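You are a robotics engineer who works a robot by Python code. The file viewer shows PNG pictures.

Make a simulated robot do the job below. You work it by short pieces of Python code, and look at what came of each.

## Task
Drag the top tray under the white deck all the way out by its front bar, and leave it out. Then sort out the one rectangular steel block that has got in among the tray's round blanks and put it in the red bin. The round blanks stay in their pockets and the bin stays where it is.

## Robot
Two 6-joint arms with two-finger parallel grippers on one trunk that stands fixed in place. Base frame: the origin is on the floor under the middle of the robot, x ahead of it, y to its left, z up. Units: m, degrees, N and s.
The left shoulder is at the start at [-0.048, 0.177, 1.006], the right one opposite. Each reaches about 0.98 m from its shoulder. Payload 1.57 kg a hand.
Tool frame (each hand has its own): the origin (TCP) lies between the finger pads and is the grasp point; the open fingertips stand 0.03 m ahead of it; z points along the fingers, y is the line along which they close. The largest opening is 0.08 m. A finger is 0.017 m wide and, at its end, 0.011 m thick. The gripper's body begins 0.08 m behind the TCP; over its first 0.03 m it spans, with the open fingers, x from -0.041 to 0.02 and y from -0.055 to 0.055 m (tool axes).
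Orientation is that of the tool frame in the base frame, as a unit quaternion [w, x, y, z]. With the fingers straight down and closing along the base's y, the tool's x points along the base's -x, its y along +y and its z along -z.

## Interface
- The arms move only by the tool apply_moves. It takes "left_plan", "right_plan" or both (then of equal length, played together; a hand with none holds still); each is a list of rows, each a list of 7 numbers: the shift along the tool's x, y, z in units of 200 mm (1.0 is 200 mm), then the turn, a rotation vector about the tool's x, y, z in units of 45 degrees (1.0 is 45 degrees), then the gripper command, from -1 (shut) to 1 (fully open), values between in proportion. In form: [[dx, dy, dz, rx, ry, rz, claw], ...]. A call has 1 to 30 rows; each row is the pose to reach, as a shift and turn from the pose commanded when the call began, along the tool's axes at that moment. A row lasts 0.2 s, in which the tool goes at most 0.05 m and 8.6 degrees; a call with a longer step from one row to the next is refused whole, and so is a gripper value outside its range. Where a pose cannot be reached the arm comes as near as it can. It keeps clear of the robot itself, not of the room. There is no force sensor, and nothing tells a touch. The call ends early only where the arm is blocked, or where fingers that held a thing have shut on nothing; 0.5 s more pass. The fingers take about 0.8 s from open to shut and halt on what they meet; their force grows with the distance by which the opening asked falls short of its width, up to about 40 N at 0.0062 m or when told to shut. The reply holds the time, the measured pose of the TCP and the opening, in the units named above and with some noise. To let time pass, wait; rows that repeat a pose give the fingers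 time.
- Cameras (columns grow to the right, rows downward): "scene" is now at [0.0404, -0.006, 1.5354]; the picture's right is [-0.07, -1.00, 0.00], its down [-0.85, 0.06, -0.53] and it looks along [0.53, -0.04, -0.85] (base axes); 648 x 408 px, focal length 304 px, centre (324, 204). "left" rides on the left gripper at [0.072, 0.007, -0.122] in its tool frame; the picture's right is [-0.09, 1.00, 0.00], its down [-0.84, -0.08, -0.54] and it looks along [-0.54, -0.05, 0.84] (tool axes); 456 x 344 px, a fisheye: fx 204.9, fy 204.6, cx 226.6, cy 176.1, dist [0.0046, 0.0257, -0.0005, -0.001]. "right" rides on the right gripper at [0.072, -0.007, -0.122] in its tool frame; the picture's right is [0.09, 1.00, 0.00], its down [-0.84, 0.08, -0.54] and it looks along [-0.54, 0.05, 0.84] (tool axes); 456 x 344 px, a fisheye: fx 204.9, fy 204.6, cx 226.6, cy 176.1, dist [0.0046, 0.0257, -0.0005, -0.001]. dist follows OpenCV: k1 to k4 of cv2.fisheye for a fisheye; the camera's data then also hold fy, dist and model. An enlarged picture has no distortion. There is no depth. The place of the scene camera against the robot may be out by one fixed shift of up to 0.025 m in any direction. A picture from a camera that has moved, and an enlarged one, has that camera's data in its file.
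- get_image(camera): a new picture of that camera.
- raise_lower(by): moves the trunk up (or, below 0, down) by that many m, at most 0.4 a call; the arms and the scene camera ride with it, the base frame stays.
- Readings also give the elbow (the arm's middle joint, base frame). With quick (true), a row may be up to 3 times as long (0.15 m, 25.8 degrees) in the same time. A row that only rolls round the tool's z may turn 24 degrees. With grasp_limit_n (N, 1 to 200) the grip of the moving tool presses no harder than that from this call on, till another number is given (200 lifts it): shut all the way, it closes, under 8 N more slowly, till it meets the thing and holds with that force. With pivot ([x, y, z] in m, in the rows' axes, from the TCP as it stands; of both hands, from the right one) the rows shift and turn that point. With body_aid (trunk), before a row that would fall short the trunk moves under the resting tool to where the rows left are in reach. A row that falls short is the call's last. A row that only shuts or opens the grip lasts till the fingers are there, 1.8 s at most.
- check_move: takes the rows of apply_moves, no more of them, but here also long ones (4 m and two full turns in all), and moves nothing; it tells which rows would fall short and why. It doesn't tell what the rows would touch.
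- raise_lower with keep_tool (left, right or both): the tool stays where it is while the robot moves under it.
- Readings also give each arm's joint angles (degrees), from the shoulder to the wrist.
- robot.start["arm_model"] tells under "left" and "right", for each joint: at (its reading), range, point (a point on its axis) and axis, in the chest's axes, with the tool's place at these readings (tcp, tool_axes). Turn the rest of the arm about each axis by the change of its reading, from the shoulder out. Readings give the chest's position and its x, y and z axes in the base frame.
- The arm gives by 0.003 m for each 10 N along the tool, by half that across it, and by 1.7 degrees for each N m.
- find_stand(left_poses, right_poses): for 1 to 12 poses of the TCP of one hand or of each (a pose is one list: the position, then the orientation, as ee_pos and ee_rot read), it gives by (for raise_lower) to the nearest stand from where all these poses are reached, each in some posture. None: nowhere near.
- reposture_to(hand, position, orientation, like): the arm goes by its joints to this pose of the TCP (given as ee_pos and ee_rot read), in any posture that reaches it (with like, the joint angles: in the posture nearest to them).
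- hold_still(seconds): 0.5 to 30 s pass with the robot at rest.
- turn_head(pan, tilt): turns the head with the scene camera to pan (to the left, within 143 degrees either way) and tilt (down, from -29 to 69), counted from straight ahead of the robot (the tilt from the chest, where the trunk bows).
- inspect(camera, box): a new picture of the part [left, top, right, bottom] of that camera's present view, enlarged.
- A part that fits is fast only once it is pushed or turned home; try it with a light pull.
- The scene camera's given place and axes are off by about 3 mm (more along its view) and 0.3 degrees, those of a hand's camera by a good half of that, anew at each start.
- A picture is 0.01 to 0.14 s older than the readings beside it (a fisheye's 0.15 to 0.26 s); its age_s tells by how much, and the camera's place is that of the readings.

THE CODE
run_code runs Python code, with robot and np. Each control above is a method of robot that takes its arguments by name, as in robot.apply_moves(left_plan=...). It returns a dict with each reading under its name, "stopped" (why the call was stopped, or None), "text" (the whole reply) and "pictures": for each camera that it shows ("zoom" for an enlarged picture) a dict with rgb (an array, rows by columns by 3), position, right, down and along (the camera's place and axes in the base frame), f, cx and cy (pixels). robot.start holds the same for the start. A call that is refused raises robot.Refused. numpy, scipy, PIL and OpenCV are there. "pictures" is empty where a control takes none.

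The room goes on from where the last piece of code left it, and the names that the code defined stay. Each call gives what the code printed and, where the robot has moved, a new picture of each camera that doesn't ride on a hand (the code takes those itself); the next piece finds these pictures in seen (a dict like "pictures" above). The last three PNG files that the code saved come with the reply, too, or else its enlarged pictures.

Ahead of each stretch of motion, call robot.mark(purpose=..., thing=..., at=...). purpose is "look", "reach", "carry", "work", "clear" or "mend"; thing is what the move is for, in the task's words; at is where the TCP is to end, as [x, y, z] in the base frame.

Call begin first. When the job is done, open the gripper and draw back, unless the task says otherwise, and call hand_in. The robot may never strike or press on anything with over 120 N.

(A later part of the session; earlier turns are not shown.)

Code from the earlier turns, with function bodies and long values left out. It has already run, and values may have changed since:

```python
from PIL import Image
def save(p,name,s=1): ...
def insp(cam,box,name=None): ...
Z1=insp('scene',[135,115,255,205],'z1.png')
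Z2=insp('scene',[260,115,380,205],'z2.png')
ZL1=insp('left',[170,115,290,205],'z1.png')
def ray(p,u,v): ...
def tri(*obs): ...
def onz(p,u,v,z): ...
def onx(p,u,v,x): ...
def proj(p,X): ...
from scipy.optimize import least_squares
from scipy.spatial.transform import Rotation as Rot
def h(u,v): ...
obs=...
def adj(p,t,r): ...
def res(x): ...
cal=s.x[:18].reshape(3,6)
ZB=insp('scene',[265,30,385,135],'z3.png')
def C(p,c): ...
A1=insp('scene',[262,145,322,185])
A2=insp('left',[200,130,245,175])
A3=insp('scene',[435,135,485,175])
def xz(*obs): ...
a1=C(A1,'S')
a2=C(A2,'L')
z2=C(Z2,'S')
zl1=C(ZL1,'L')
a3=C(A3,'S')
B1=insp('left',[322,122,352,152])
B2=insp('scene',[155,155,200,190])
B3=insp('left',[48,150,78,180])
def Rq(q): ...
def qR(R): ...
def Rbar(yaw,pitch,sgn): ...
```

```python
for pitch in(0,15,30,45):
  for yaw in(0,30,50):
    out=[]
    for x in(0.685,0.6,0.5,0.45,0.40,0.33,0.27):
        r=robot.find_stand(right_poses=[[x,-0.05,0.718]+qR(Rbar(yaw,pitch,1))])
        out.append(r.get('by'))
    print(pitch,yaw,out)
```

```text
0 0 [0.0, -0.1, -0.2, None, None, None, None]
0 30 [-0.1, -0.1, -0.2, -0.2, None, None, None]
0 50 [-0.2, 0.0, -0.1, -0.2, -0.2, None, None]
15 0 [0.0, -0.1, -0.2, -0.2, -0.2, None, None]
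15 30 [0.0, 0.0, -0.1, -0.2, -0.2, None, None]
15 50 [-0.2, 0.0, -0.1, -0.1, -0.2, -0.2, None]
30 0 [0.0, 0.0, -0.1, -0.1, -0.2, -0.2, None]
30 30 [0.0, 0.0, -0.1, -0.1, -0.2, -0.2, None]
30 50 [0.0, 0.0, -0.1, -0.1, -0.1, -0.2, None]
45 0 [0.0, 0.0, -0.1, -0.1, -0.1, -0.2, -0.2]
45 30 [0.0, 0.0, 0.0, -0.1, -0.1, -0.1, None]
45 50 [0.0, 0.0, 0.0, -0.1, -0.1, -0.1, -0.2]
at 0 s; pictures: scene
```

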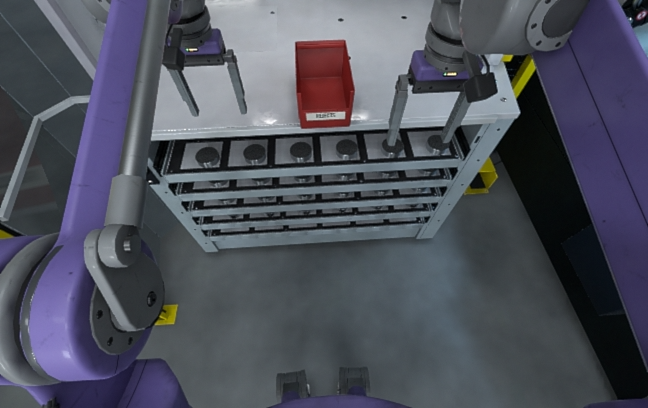

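```python
import time
t=time.time()
for y in(-0.42,-0.33,-0.18,-0.02,0.13,0.28):
  for yaw in(0,25,45):
    out=[]
    for x in(0.685,0.45,0.40,0.35,0.30,0.25,0.2):
        r=robot.find_stand(right_poses=[[x,y,0.718]+qR(Rbar(yaw,0,1))])
        out.append(r.get('by'))
    print(y,yaw,out)
print(time.time()-t)
```

```text
-0.42 0 [-0.2, -0.2, None, None, None, None, None]
-0.42 25 [-0.2, -0.1, -0.2, -0.2, None, None, None]
-0.42 45 [None, 0.0, 0.0, -0.1, -0.2, -0.2, None]
-0.33 0 [0.0, None, None, None, None, None, None]
-0.33 25 [-0.2, -0.2, -0.2, None, None, None, None]
-0.33 45 [-0.2, -0.1, -0.1, -0.2, -0.2, None, None]
-0.18 0 [0.0, None, None, None, None, None, None]
-0.18 25 [-0.1, -0.2, None, None, None, None, None]
-0.18 45 [-0.2, -0.2, -0.2, None, None, None, None]
-0.02 0 [0.0, -0.2, None, None, None, None, None]
-0.02 25 [0.0, None, None, None, None, None, None]
-0.02 45 [-0.2, -0.2, None, None, None, None, None]
0.13 0 [-0.2, -0.2, -0.2, None, None, None, None]
0.13 25 [-0.2, -0.2, None, None, None, None, None]
0.13 45 [-0.2, -0.2, -0.2, None, None, None, None]
0.28 0 [-0.2, 0.0, 0.0, -0.2, None, None, None]
0.28 25 [-0.2, -0.1, -0.1, -0.2, -0.2, None, None]
0.28 45 [-0.2, -0.1, -0.2, -0.2, -0.2, None, None]
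15.17949390411377
at 0 s; pictures: scene
```

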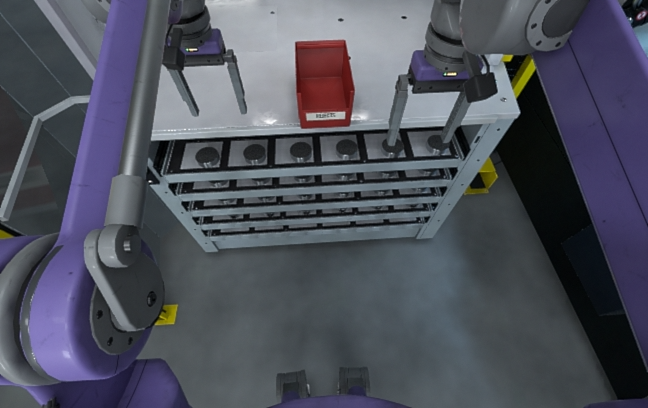

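```python
for hand,y in(('right',-0.063),('right',0.095),('left',-0.063)):
  for pitch in(50,60):
   for sgn in (1,-1):
    out=[]
    for x in(0.685,0.55,0.45,0.40,0.35,0.30,0.25,0.2,0.15):
        r=robot.find_stand(**{hand+'_poses':[[x,y,0.745]+qR(Rbar(0,pitch,sgn))]})
        out.append(r.get('by'))
    print(hand,y,pitch,sgn,out)
def Rdown(yaw,pitch):
    M=np.array([[0,0,-1],[0,1,0],[1,0,0]],float).T
    return Rot.from_euler('z',yaw,degrees=True)*Rot.from_euler('y',pitch,degrees=True)*Rot.from_matrix(M)
for pitch in(45,60,75,90):
    print('bin',pitch,[robot.find_stand(right_poses=[[x,-0.05,z]+qR(Rdown(0,pitch))]).get('by') for x,z in((0.76,0.95),(0.80,0.95),(0.76,1.05),(0.80,1.05))])
zb=C(ZB,'S')
for n,uv in [('fl',(231,384)),('fr',(421,374)),('bl',(229,190)),('br',(388,183))]:
    print(n,onz(zb,*uv,0.903))
```

```text
right -0.063 50 1 [0.0, 0.0, -0.1, -0.1, -0.1, -0.1, -0.2, None, None]
right -0.063 50 -1 [0.0, 0.0, -0.1, -0.1, -0.1, -0.1, -0.2, None, None]
right -0.063 60 1 [0.0, 0.0, 0.0, -0.1, -0.1, -0.1, -0.1, -0.2, None]
right -0.063 60 -1 [0.0, 0.0, 0.0, -0.1, -0.1, -0.1, -0.1, -0.2, None]
right 0.095 50 1 [0.0, 0.0, 0.0, 0.0, -0.1, -0.1, -0.1, -0.1, None]
right 0.095 50 -1 [0.0, 0.0, 0.0, 0.0, -0.1, -0.1, -0.1, -0.1, None]
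right 0.095 60 1 [0.0, 0.0, 0.0, 0.0, 0.0, -0.1, -0.1, -0.1, -0.1]
right 0.095 60 -1 [0.0, 0.0, 0.0, 0.0, 0.0, -0.1, -0.1, -0.1, -0.1]
left -0.063 50 1 [0.0, 0.0, 0.0, -0.1, -0.1, -0.1, -0.1, -0.1, -0.1]
left -0.063 50 -1 [0.0, 0.0, 0.0, -0.1, -0.1, -0.1, -0.1, -0.1, -0.1]
left -0.063 60 1 [0.0, 0.0, 0.0, 0.0, 0.0, -0.1, -0.1, -0.1, -0.1]
left -0.063 60 -1 [0.0, 0.0, 0.0, 0.0, 0.0, -0.1, -0.1, -0.1, -0.1]
bin 45 [0.0, 0.0, 0.0, None]
bin 60 [None, None, None, None]
bin 75 [None, None, None, None]
bin 90 [None, None, None, None]
fl [0.6972 0.0199 0.903 ]
fr [ 0.6976 -0.1212  0.903 ]
bl [0.9249 0.0148 0.903 ]
br [ 0.9248 -0.1194  0.903 ]
at 0 s; pictures: scene
```

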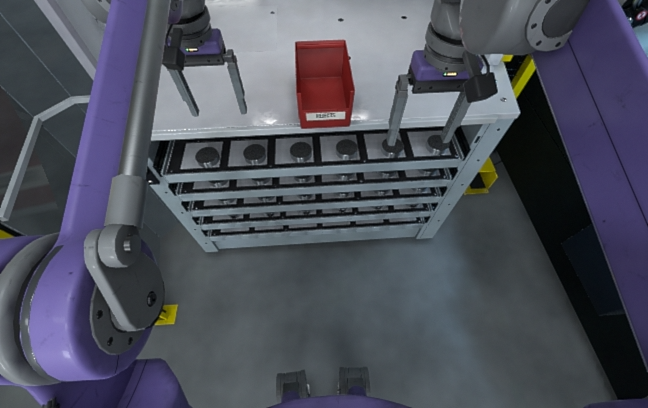

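```python
from scipy.spatial.transform import Slerp
cmd={hd:(np.array(robot.start[hd+'_ee_pos']),Rq(robot.start[hd+'_ee_rot'])) for hd in('left','right')}
def claw(w): return float(np.clip(w/0.04-1,-1,1))
def rows(hd,poses,base=None):
    p0,R0=base or cmd[hd];out=[]
    for p,R,g in poses:
        out.append([float(v) for v in list(R0.inv().apply(np.array(p)-p0)/0.2)+list((R0.inv()*R).as_rotvec(degrees=True)/45)+[g]])
    return out
def bez(P,t):
    P=[np.array(p,float) for p in P]
    while len(P)>1:P=[a+(b-a)*t for a,b in zip(P,P[1:])]
    return P[0]
def ease(n,a=0.3):
    t=(np.arange(n)+.5)/n;v=np.minimum(1,np.minimum(t,1-t)/a);s=np.cumsum(v);return s/s[-1]
def path(P,R0,R1,g0,g1,n,r0=0,r1=1,a=0.3):
    ts=np.linspace(0,1,200);pts=np.array([bez(P,t) for t in ts])
    L=np.r_[0,np.cumsum(np.linalg.norm(np.diff(pts,axis=0),axis=1))];L/=max(L[-1],1e-9)
    sl=Slerp([0,1],Rot.concatenate([R0,R1]));out=[]
    for s_ in ease(n,a):
        u=float(np.clip((s_-r0)/(r1-r0),0,1))
        out.append((bez(P,np.interp(s_,L,ts)),sl(u),g0+(g1-g0)*u))
    return out
def steps(hd,ps):
    al=[cmd[hd]]+[p[:2] for p in ps]
    return max(np.linalg.norm(a[0]-b[0]) for a,b in zip(al,al[1:])),max(np.degrees((a[1].inv()*b[1]).magnitude()) for a,b in zip(al,al[1:]))
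def go(**kw):
    plans={k:kw.pop(k) for k in('left','right') if k in kw}
    r=robot.apply_moves(**{k+'_plan':rows(k,v) for k,v in plans.items()},**kw)
    for k,v in plans.items():
        cmd[k]=(np.array(v[-1][0]),v[-1][1]) if not r['stopped'] else (np.array(r[k+'_ee_pos']),Rq(r[k+'_ee_rot']))
    print(r['stopped']);print(r['text']);return r
yg=-0.066
G=np.array([0.6857,yg,0.749])
for sgn in(1,-1):
    Rg=Rbar(0,60,sgn);f=Rg.apply([0,0,1])
    pre=G-0.05*f
    ap=path([cmd['left'][0],pre-0.16*f,pre],cmd['left'][1],Rg,1,claw(0.056),20,0,0.88,0.25)
    print(steps('left',ap))
    full=ap+[(G,Rg,claw(.056))]+[(G-[d,0,0],Rg,-1) for d in(0.1,0.2,0.3,0.33,0.36,0.39,0.42,0.45)]
    print(robot.check_move(left_plan=rows('left',full))['text'])
```

```text
(np.float64(0.030713149811548452), np.float64(7.117282459916382))
left hand would fall short: row 26, 27, 28, 29 (row 26: joint 3 at its end (1 is at the shoulder); short by 0.011 m and 0.0 degrees; the last pose is in reach with the trunk moved by -0.05 m; with body_aid the robot looks for a place from which the rows are in reach)
(np.float64(0.030713149811548452), np.float64(7.101046698220764))
left hand would fall short: row 26, 27, 28, 29 (row 26: joint 3 at its end (1 is at the shoulder); short by 0.011 m and 0.0 degrees; the last pose is in reach with the trunk moved by -0.05 m; with body_aid the robot looks for a place from which the rows are in reach)
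at 0 s; pictures: scene
```

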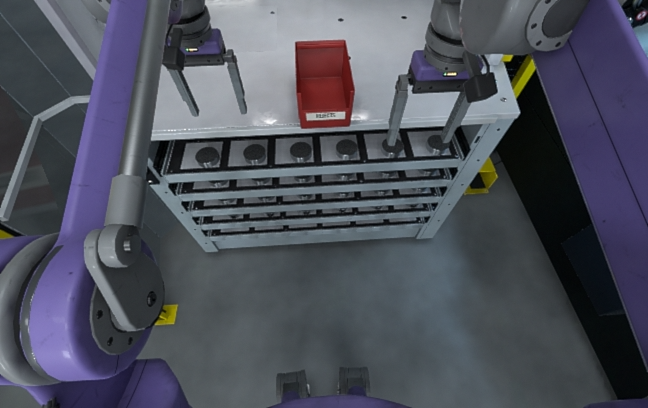

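```python
Rg=Rbar(0,60,1);f=Rg.apply([0,0,1]);pre=G-0.04*f
robot.mark(purpose='reach',thing="top tray's front bar",at=[float(v) for v in G])
r=robot.raise_lower(by=-0.05);print(r['text'])
for hd in('left','right'):cmd[hd]=(np.array(r[hd+'_ee_pos']),Rq(r[hd+'_ee_rot']))
ap=path([cmd['left'][0],pre-0.17*f,pre],cmd['left'][1],Rg,1,claw(0.056),18,0,0.88,0.25)
print(steps('left',ap))
full=ap+[(G,Rg,claw(.056))]+[(G-[d,0,0],Rg,-1) for d in(0.1,0.2,0.3,0.33,0.36,0.39,0.42,0.45)]
ck=robot.check_move(left_plan=rows('left',full));print(ck['text'])
ck2=robot.check_move(left_plan=rows('left',ap));print(ck2['text'])
if 'fall short' not in ck2['text']:
    r=go(left=ap)
    L1=robot.get_image(camera='left')['pictures']['left']; save(L1,'l.png',2)
    R1=robot.get_image(camera='right')['pictures']['right']; save(R1,'r.png',2)
```

```text
clock: 1.2
left_ee_pos: [0.5238, 0.166, 1.1014]
left_ee_rot: [-0.001, 0.0, 1.0, 0.001]
left_width: 0.0799
left_joint angles: [-1.1, 24.3, 0.0, 61.9, -0.2, 80.5, 1.1]
left_elbow: [0.1266, 0.1739, 1.2369]
right_ee_pos: [0.3975, -0.1824, 1.13]
right_ee_rot: [0.0, -0.001, 1.0, 0.0]
right_width: 0.0797
right_joint angles: [0.9, 0.1, 0.0, 66.6, 0.1, 80.5, -0.9]
right_elbow: [-0.0098, -0.1764, 1.288]
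trunk travel left (down, up): [-0.237, 0.09]
chest position: [-0.096, 0.0012, 0.9574]
chest axes: [[0.9859, 0.0, -0.1671], [0.0, 1.0, 0.0], [0.1671, 0.0, 0.9859]]
head pan, tilt: [-4.1, 57.9]
(np.float64(0.031952137186772936), np.float64(7.866706928549729))
every row is in reach
every row is in reach
None
clock: 5.2
left_ee_pos: [0.6668, -0.0648, 0.7844]
left_ee_rot: [0.185, 0.682, 0.683, 0.184]
left_width: 0.0581
left_joint angles: [-21.7, 48.4, 0.0, 108.9, -17.2, 53.5, -62.5]
left_elbow: [0.2072, 0.0805, 1.1391]
right_ee_pos: [0.3975, -0.1825, 1.1301]
right_ee_rot: [0.0, -0.001, 1.0, 0.0]
right_width: 0.0797
right_joint angles: [0.9, 0.2, 0.0, 66.6, 0.1, 80.5, -0.9]
right_elbow: [-0.0098, -0.1764, 1.288]
left joints allow a turn about the tool's z of: [110.0, -230.0]
trunk travel left (down, up): [-0.237, 0.09]
chest position: [-0.0963, 0.0012, 0.9574]
chest axes: [[0.986, 0.0, -0.1668], [0.0, 1.0, 0.0], [0.1668, 0.0, 0.986]]
head pan, tilt: [-4.1, 57.9]
at 5 s; pictures: scene, l.png, r.png
```

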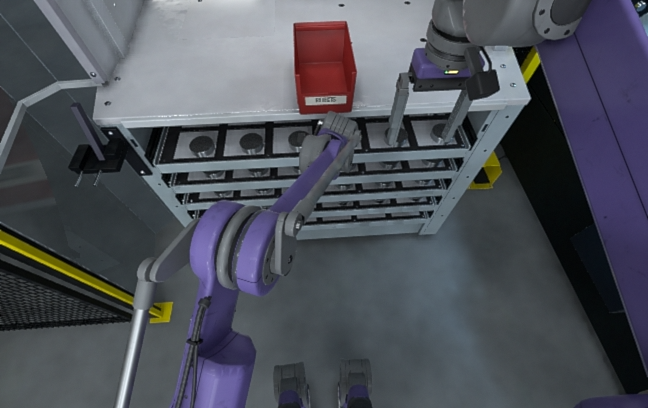

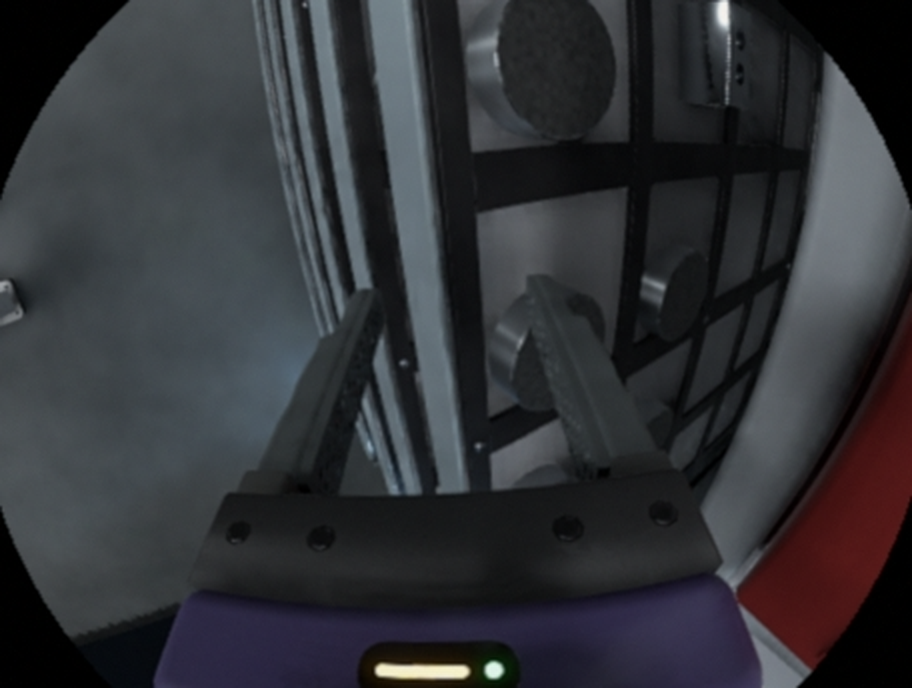

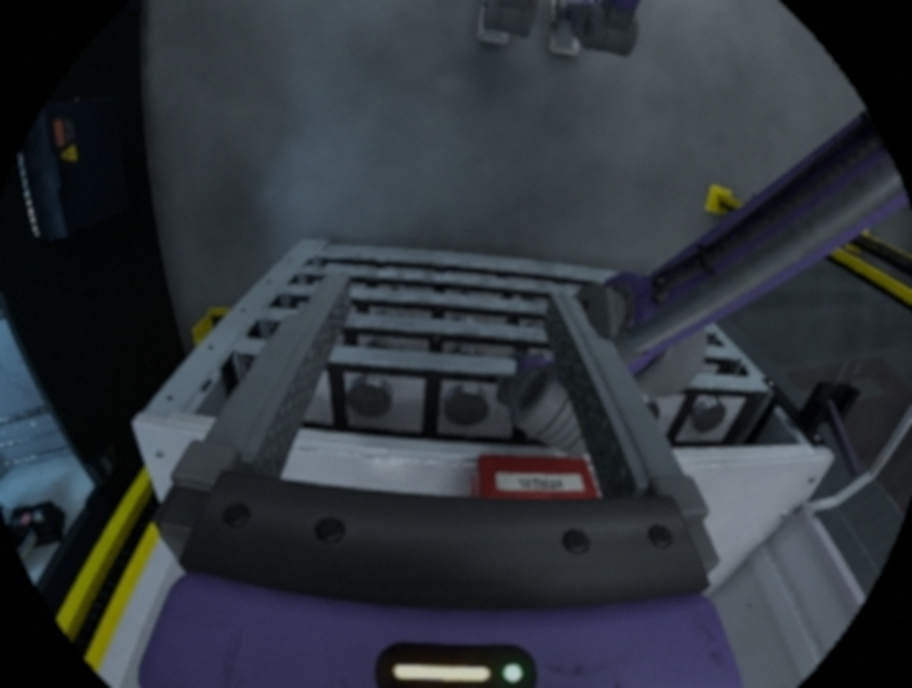

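```python
D1=insp('left',[185,55,275,145]);save(D1,'z1.png',2)
D2=insp('left',[190,165,270,245]);save(D2,'z2.png',2)
D3=insp('left',[295,0,415,120]);save(D3,'z3.png',2)
for k,X in [('s3',[0.702,-0.1835,0.7389]),('t3',[0.7023,-0.1836,0.6233])]:
    print(k,proj(D2,X)*2+.5)
for n,uv in [('div L front',(1088,342)),('div R front',(1262,334))]:
    X=onz(a1,*h(*uv),0.737);print(n,X,proj(D1,X)*2+.5)
```

```text
(456, 456, 3) {'position': array([0.6115, 0.0066, 0.8949]), 'right': array([ 0.8594, -0.0933,  0.5026]), 'down': array([-0.3406, -0.8377,  0.4271]), 'along': array([ 0.3811, -0.5382, -0.7517]), 'f': 861.3, 'cx': 210.8, 'cy': 587.5, 'age_s': 0.243}
(456, 456, 3) {'position': array([0.6115, 0.0066, 0.8949]), 'right': array([ 0.8594, -0.0933,  0.5026]), 'down': array([-0.3406, -0.8377,  0.4271]), 'along': array([ 0.3811, -0.5382, -0.7517]), 'f': 1108.8, 'cx': 207.9, 'cy': 61.3, 'age_s': 0.243}
(456, 456, 3) {'position': array([0.6115, 0.0066, 0.8949]), 'right': array([ 0.8594, -0.0933,  0.5026]), 'down': array([-0.3406, -0.8377,  0.4271]), 'along': array([ 0.3811, -0.5382, -0.7517]), 'f': 246.1, 'cx': -72.0, 'cy': 527.7, 'age_s': 0.243}
s3 [565.6121 662.4716]
t3 [151.5451 203.733 ]
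div L front [ 0.712  -0.0117  0.737 ] [512.3196 283.9196]
div R front [ 0.7117 -0.0404  0.737 ] [527.4736 587.367 ]
at 5 s; pictures: z1.png, z2.png, z3.png
```

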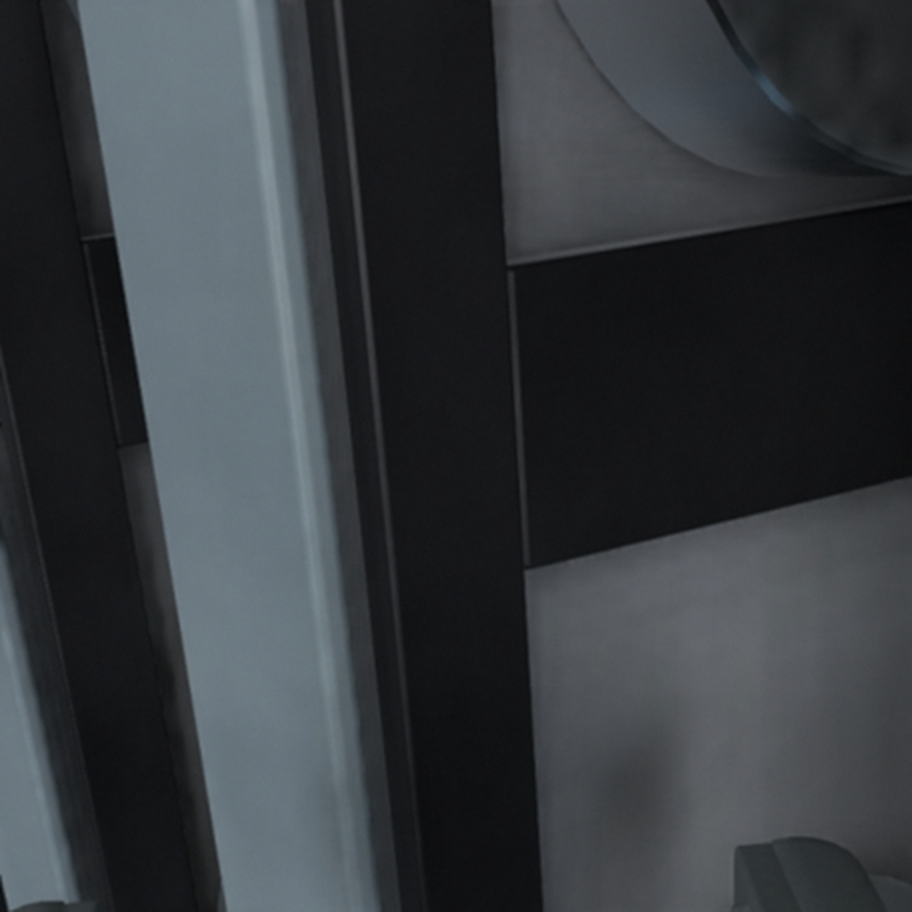

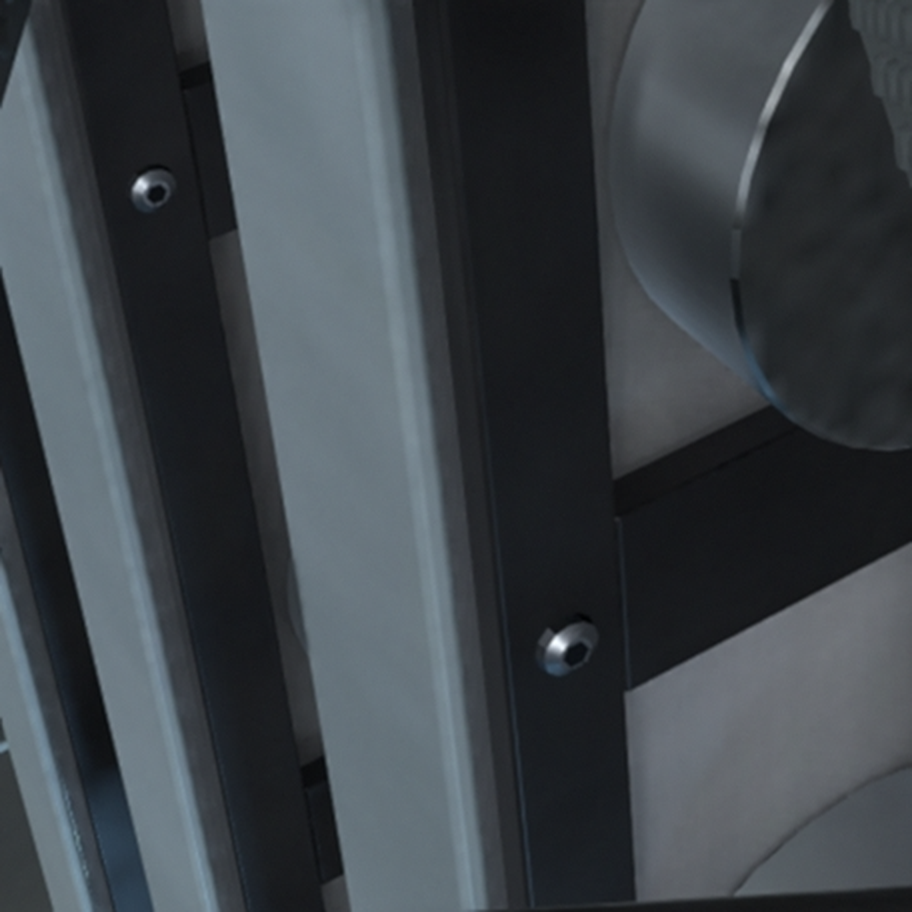

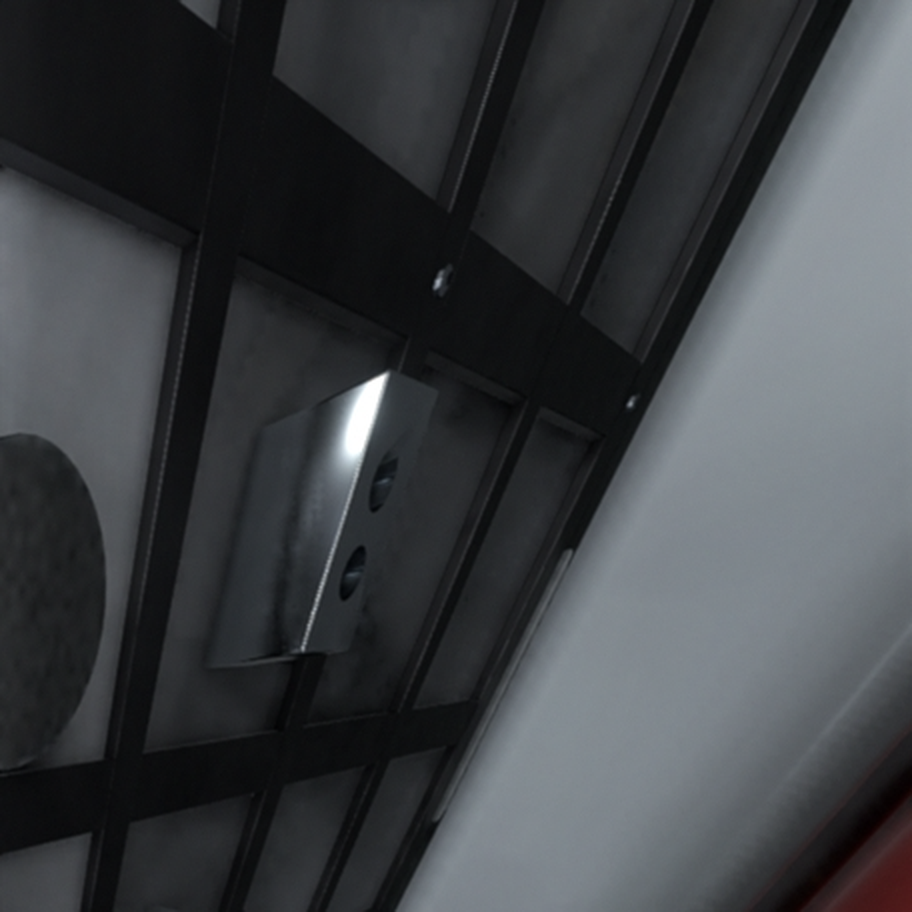

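```python
def adjc(p,c):
    M=np.array([p['right'],p['down'],p['along']]).T
    return adj(p,M@c[:3],M@c[3:])
obs['s3'].append(('L',D2,*h(568,645)));obs['t3'].append(('L',D2,*h(153,189)))
obs['s2']+= [('S',A1,*h(214,426)),('L',A2,*h(417,404))]
obs['dl']=[('S',A1,*h(1088,342)),('L',D1,*h(510,267))]
obs['dr']=[('S',A1,*h(1262,334)),('L',D1,*h(526,569))]
obs['el']=[('S',A1,*h(1108,758)),('L',D1,*h(83,240))]
obs['er']=[('S',A1,*h(1267,749)),('L',D1,*h(120,447))]
names=list(obs)
x0=np.concatenate([np.zeros(18)]+[tri(*[x[1:] for x in obs[k]])[0] for k in names])
def res(x):
    c={'S':x[0:6],'L':x[6:12],'R':x[12:18]};r=[]
    for i,k in enumerate(names):
        X=x[18+3*i:21+3*i]
        for cam,p,u,v in obs[k]:
            r+=list((proj(adjc(p,c[cam]),X)-[u,v])/(p['f']*0.0012))
    r+=list(x[0:3]/.015)+list(x[3:6]/np.radians(.3))
    for j in(6,12): r+=list(x[j:j+3]/.0015)+list(x[j+3:j+6]/np.radians(.2))
    P=x[18:].reshape(-1,3)
    r+=list((P[:4,2]-P[:4,2].mean())/.001)+list((P[4:8,2]-P[4:8,2].mean())/.001)
    r+=list(((P[:4,:2]-P[4:8,:2])/.002).ravel())
    return np.array(r)
s=least_squares(res,x0)
print(s.cost,s.x[:18].reshape(3,6))
for i,k in enumerate(names):print(k,s.x[18+3*i:21+3*i])
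cov=np.linalg.inv(s.jac.T@s.jac);print(np.sqrt(np.diag(cov))[[0,1,2,24,25,26]])
cal=s.x[:18].reshape(3,6)
def C(p,c): return adjc(p,cal['SLR'.index(c)])
d1,d2,d3=C(D1,'L'),C(D2,'L'),C(D3,'L')
zs=s.x[18+3*names.index('dr')+2]
Xt=onz(d2,*h(618,517),zs);print('div top',Xt)
o,d=ray(d2,*h(615,481));print('div bottom',o+d*(Xt[1]-o[1])/d[1])
print('strip back',onz(d1,*h(538,800),zs),'strip front',onz(d1,*h(412,800),zs),'bar top front',onz(d1,*h(342,800),zs),'bar back',onz(d1,*h(366,800),zs))
for n,uv in [('mid screw',(443,280)),('back screw',(632,402))]:print(n,onz(d3,*h(*uv),zs))
for uv in[(208,668),(266,428)]:print('block base',onz(d3,*h(*uv),zs-.007))
```

```text
2.8730456469823995 [[-0.0052 -0.0029  0.0097 -0.0002 -0.003  -0.0018]
 [ 0.0006  0.0004  0.0006 -0.0016 -0.0008  0.0002]
 [-0.0001  0.0003 -0.0004 -0.0001  0.0017  0.0008]]
s1 [0.7042 0.458  0.7377]
s2 [0.704  0.1322 0.738 ]
s3 [ 0.7033 -0.1831  0.7381]
s4 [ 0.7032 -0.4969  0.7376]
t1 [0.7044 0.4584 0.6218]
t2 [0.7038 0.1324 0.6219]
t3 [ 0.7036 -0.1832  0.6221]
t4 [ 0.7032 -0.4965  0.6217]
bolt [ 0.7818 -0.6086  0.9005]
h1 [ 0.7282 -0.6083  0.8271]
h2 [ 0.7285 -0.6089  0.6752]
dl [ 0.7111 -0.011   0.7389]
dr [ 0.7122 -0.0395  0.7369]
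el [ 0.712  -0.0109  0.622 ]
er [ 0.7123 -0.0395  0.6214]
[0.0035 0.0047 0.0021 0.001  0.0014 0.0018]
div top [ 0.7119 -0.169   0.7369]
div bottom [ 0.715  -0.169   0.7317]
strip back [ 0.7119 -0.0649  0.7369] strip front [ 0.6959 -0.0606  0.7369] bar top front [ 0.6876 -0.0583  0.7369] bar back [ 0.6904 -0.0591  0.7369]
mid screw [0.9829 0.1334 0.7369]
back screw [1.2657 0.1326 0.7369]
block base [0.8976 0.0179 0.7299]
block base [0.8993 0.0903 0.7299]
at 5 s; pictures: none, as the robot has not moved
```

```python
G=np.array([0.6860,-0.066,0.7475])
robot.mark(purpose='reach',thing="top tray's front bar",at=[float(v) for v in G])
ps=path([cmd['left'][0],G],Rg,Rg,claw(.056),claw(.056),5)
ps+=[(G,Rg,-1)]
r=go(left=ps)
L2=robot.get_image(camera='left')['pictures']['left']; save(L2,'l.png',2)
E1=insp('left',[175,100,275,200]);save(E1,'z1.png',2)
```

```text
None
clock: 7.6
left_ee_pos: [0.6827, -0.0661, 0.7517]
left_ee_rot: [0.181, 0.683, 0.684, 0.181]
left_width: 0.0312
left_joint angles: [-21.0, 54.6, 0.0, 108.9, -16.3, 53.8, -63.7]
left_elbow: [0.2242, 0.0776, 1.1056]
right_ee_pos: [0.3973, -0.1822, 1.1306]
right_ee_rot: [0.001, -0.001, 1.0, 0.0]
right_width: 0.0797
right_joint angles: [0.9, 0.2, 0.0, 66.6, 0.1, 80.5, -0.9]
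right_elbow: [-0.0098, -0.1764, 1.288]
left joints allow a turn about the tool's z of: [100.0, -230.0]
trunk travel left (down, up): [-0.237, 0.09]
chest position: [-0.0971, 0.0001, 0.9576]
chest axes: [[0.9862, 0.0, -0.1656], [0.0, 1.0, -0.0002], [0.1656, 0.0002, 0.9862]]
head pan, tilt: [-4.1, 57.9]
(456, 456, 3) {'position': array([0.6296, 0.0067, 0.8607]), 'right': array([ 0.8643, -0.0927,  0.4945]), 'down': array([-0.337 , -0.8362,  0.4325]), 'along': array([ 0.3734, -0.5404, -0.754 ]), 'f': 874.4, 'cx': 235.3, 'cy': 349.5, 'age_s': 0.257}
at 8 s; pictures: scene, l.png, z1.png
```

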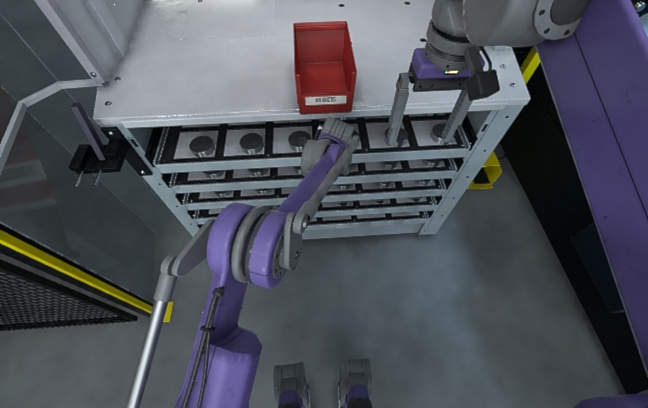

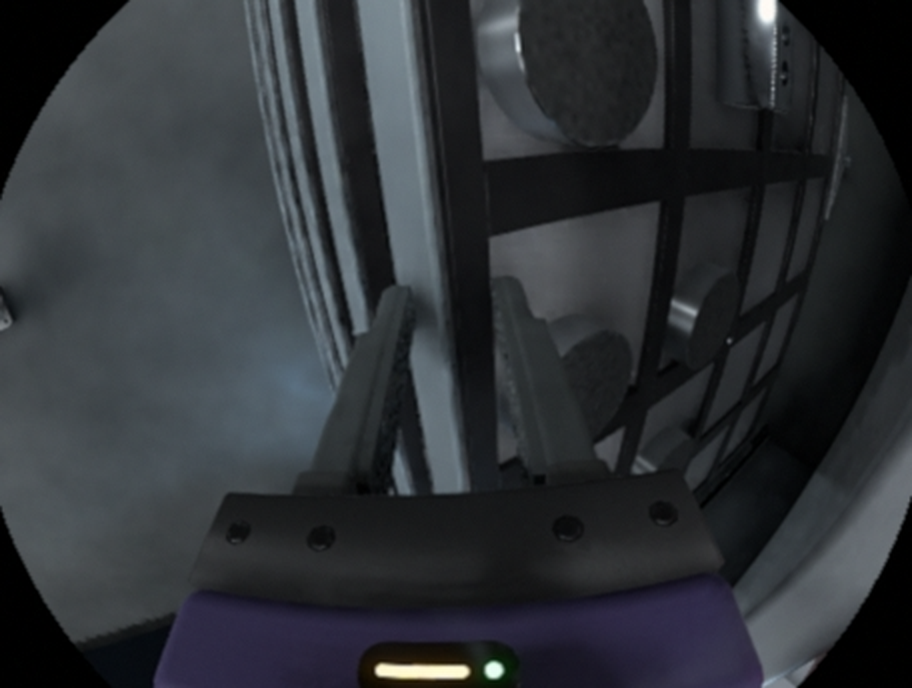

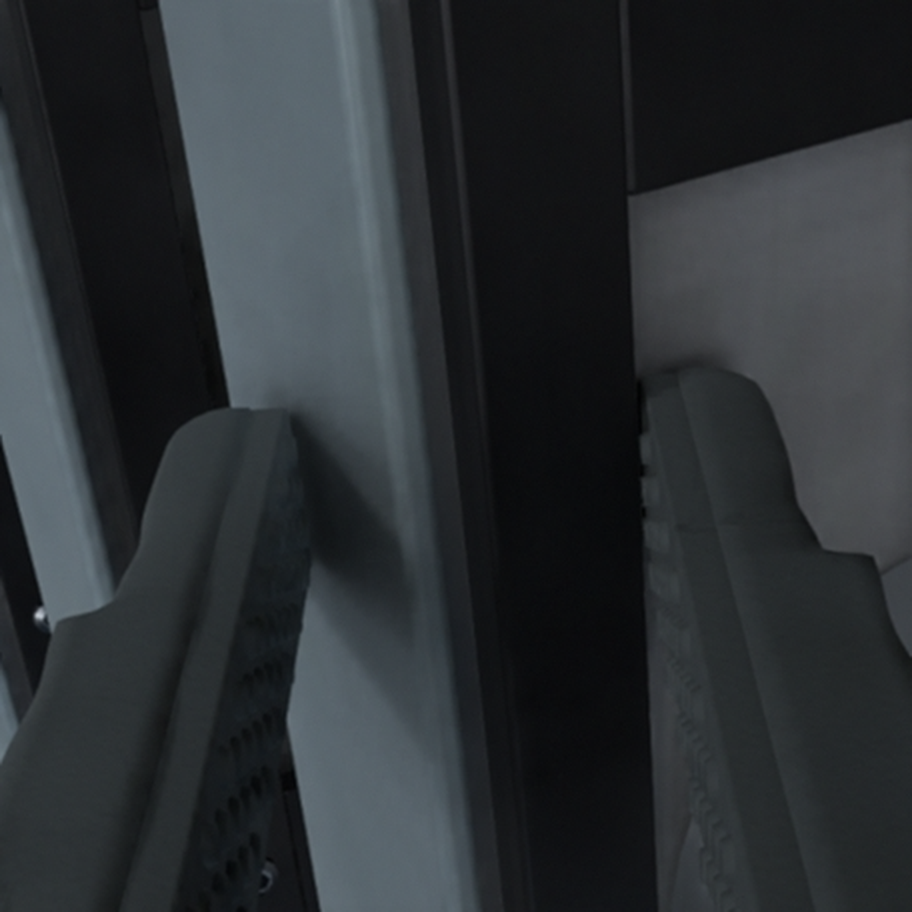

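```python
e1=C(E1,'L')
print(tri((e1,*h(631,193)),(d1,*h(526,569))))
print(onz(e1,*h(631,193),zs),onz(d1,*h(526,569),zs))
print(onz(e1,*h(631,193),zs+.003),onz(d1,*h(526,569),zs+.003))
print(onz(e1,*h(42,617),0.6221))
E2=insp('left',[230,125,275,170]);
im=np.clip((E2['rgb']/255.)**0.6*400,0,255).astype('uint8');Image.fromarray(im).resize((912,912),Image.LANCZOS).save('z1.png')
E3=insp('left',[330,60,450,260]);
im=np.clip((E3['rgb']/255.)**0.6*400,0,255).astype('uint8');Image.fromarray(im).resize((912,912),Image.LANCZOS).save('z2.png')
```

```text
(array([ 0.7103, -0.0388,  0.7395]), [0.0002, 0.0002])
[ 0.7117 -0.0398  0.7369] [ 0.7122 -0.0395  0.7369]
[ 0.7098 -0.0387  0.7399] [ 0.7103 -0.0386  0.7399]
[ 0.6771 -0.1217  0.6221]
(456, 456, 3) {'position': array([0.6296, 0.0067, 0.8607]), 'right': array([ 0.8643, -0.0927,  0.4945]), 'down': array([-0.337 , -0.8362,  0.4325]), 'along': array([ 0.3734, -0.5404, -0.754 ]), 'f': 1701.1, 'cx': 5.0, 'cy': 474.0, 'age_s': 0.257}
(456, 456, 3) {'position': array([0.6296, 0.0067, 0.8607]), 'right': array([ 0.8643, -0.0927,  0.4945]), 'down': array([-0.337 , -0.8362,  0.4325]), 'along': array([ 0.3734, -0.5404, -0.754 ]), 'f': 159.0, 'cx': 114.7, 'cy': 340.9, 'age_s': 0.257}
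at 8 s; pictures: z1.png, z2.png
```

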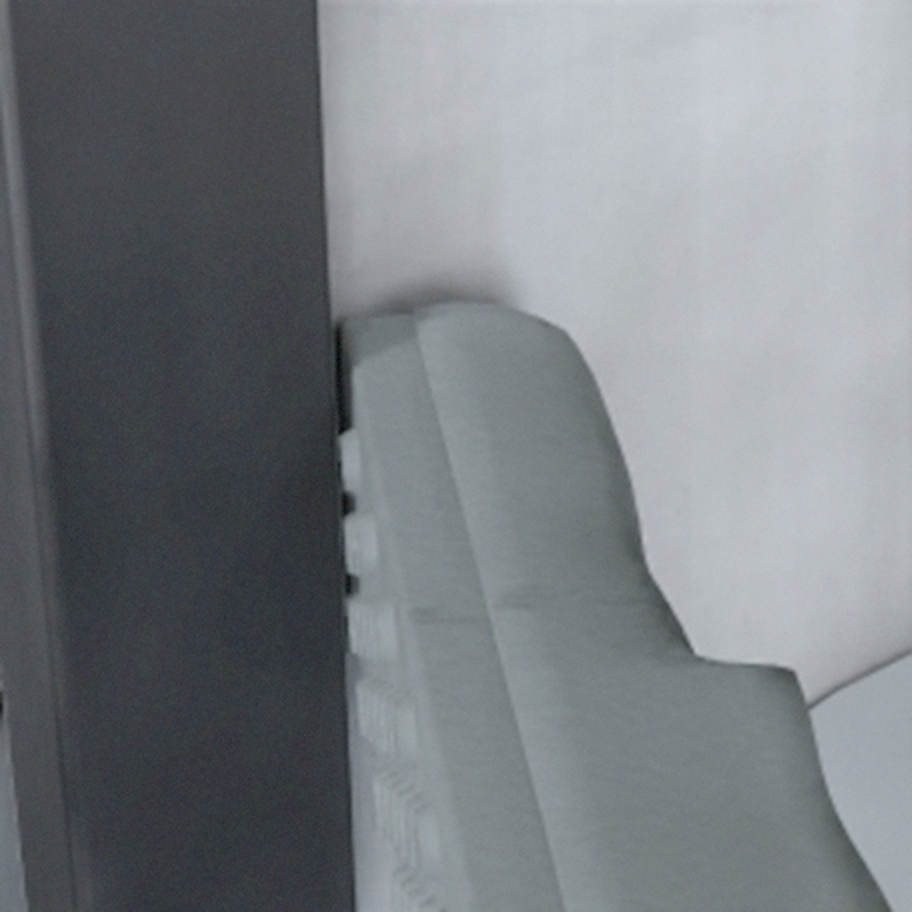

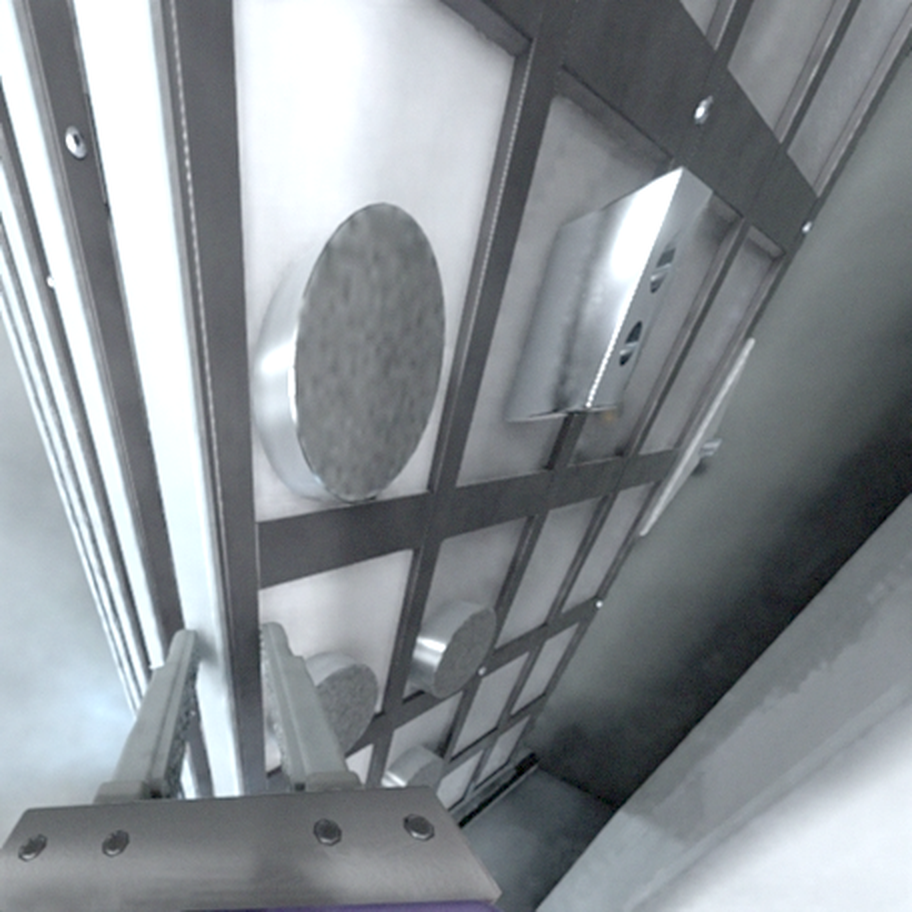

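```python
P1=G+[-0.25,0,0.0005]
robot.mark(purpose='work',thing="top tray's front bar",at=[float(v) for v in P1])
ps=path([cmd['left'][0],P1],Rg,Rg,-1,-1,20,a=0.35)
r=go(left=ps)
print(np.array(r['left_ee_pos'])-P1)
L3=robot.get_image(camera='left')['pictures']['left']; save(L3,'l.png',2)
R3=robot.get_image(camera='right')['pictures']['right']; save(R3,'r.png',2)
```

```text
None
clock: 11.9
left_ee_pos: [0.4376, -0.0653, 0.7523]
left_ee_rot: [0.186, 0.682, 0.683, 0.185]
left_width: 0.0312
left_joint angles: [-31.9, 28.2, 0.0, 141.6, -23.9, 57.0, -50.9]
left_elbow: [0.1197, 0.09, 1.2265]
right_ee_pos: [0.3992, -0.1829, 1.1301]
right_ee_rot: [0.0, -0.001, 1.0, 0.0]
right_width: 0.0797
right_joint angles: [0.9, 0.2, 0.0, 66.6, 0.1, 80.5, -0.9]
right_elbow: [-0.0098, -0.1764, 1.288]
left joints allow a turn about the tool's z of: [120.0, -220.0]
trunk travel left (down, up): [-0.237, 0.09]
chest position: [-0.0961, -0.0006, 0.9568]
chest axes: [[0.986, 0.0, -0.1667], [0.0, 1.0, 0.0], [0.1667, 0.0, 0.986]]
head pan, tilt: [-4.1, 57.9]
[0.0016 0.0007 0.0043]
at 12 s; pictures: scene, l.png, r.png
```

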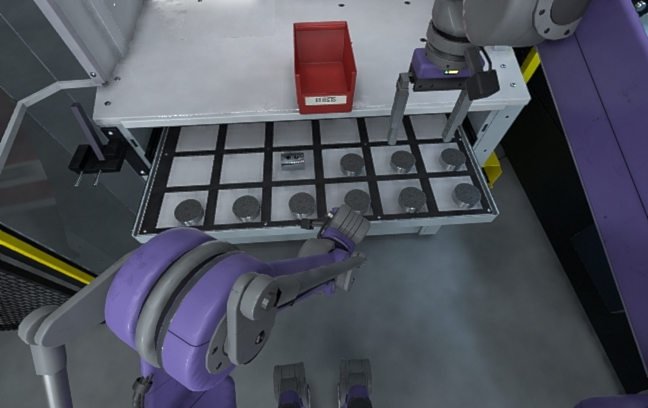

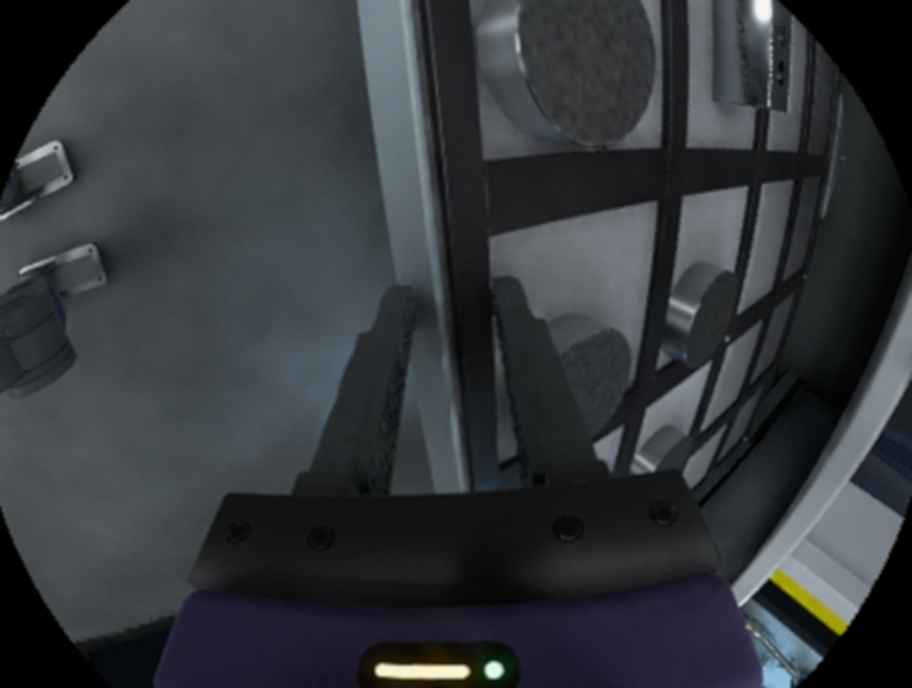

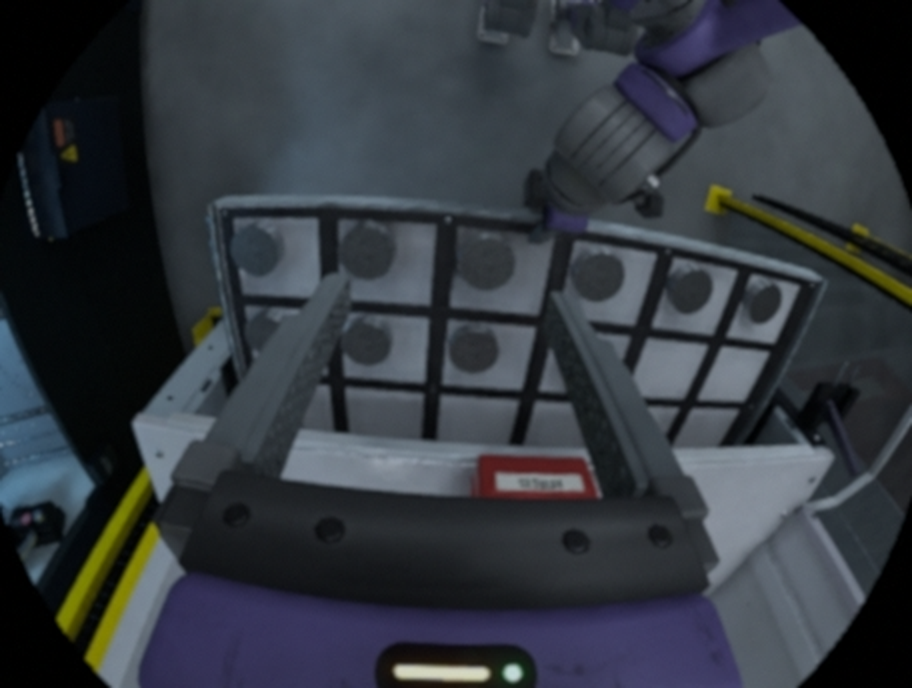

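```python
def bright(p,name,s=2,g=.6,k=400):
    im=np.clip((p['rgb']/255.)**g*k,0,255).astype('uint8');Image.fromarray(im).resize((im.shape[1]*s,im.shape[0]*s),Image.LANCZOS).save(name)
F1=insp('left',[345,175,425,255]);bright(F1,'z1.png')
F2=insp('scene',[430,100,530,190]);bright(F2,'z2.png',k=300)
F3=insp('scene',[262,140,322,180]);save(F3,'z3.png',2)
```

```text
(456, 456, 3) {'position': array([0.382 , 0.0056, 0.8605]), 'right': array([ 0.8597, -0.0928,  0.5022]), 'down': array([-0.3403, -0.8373,  0.4279]), 'along': array([ 0.3808, -0.5388, -0.7514]), 'f': 545.1, 'cx': -353.6, 'cy': 68.7, 'age_s': 0.241}
(408, 648, 3) {'position': array([ 0.0418, -0.0059,  1.4818]), 'right': array([-0.0722, -0.9974,  0.    ]), 'down': array([-0.8453,  0.0612, -0.5308]), 'along': array([ 0.5294, -0.0383, -0.8475]), 'f': 1378.9, 'cx': -383.2, 'cy': 471.5, 'age_s': 0.084}
(408, 648, 3) {'position': array([ 0.0418, -0.0059,  1.4818]), 'right': array([-0.0722, -0.9974,  0.    ]), 'down': array([-0.8453,  0.0612, -0.5308]), 'along': array([ 0.5294, -0.0383, -0.8475]), 'f': 3102.5, 'cx': 650.4, 'cy': 652.8, 'age_s': 0.084}
at 12 s; pictures: z1.png, z2.png, z3.png
```

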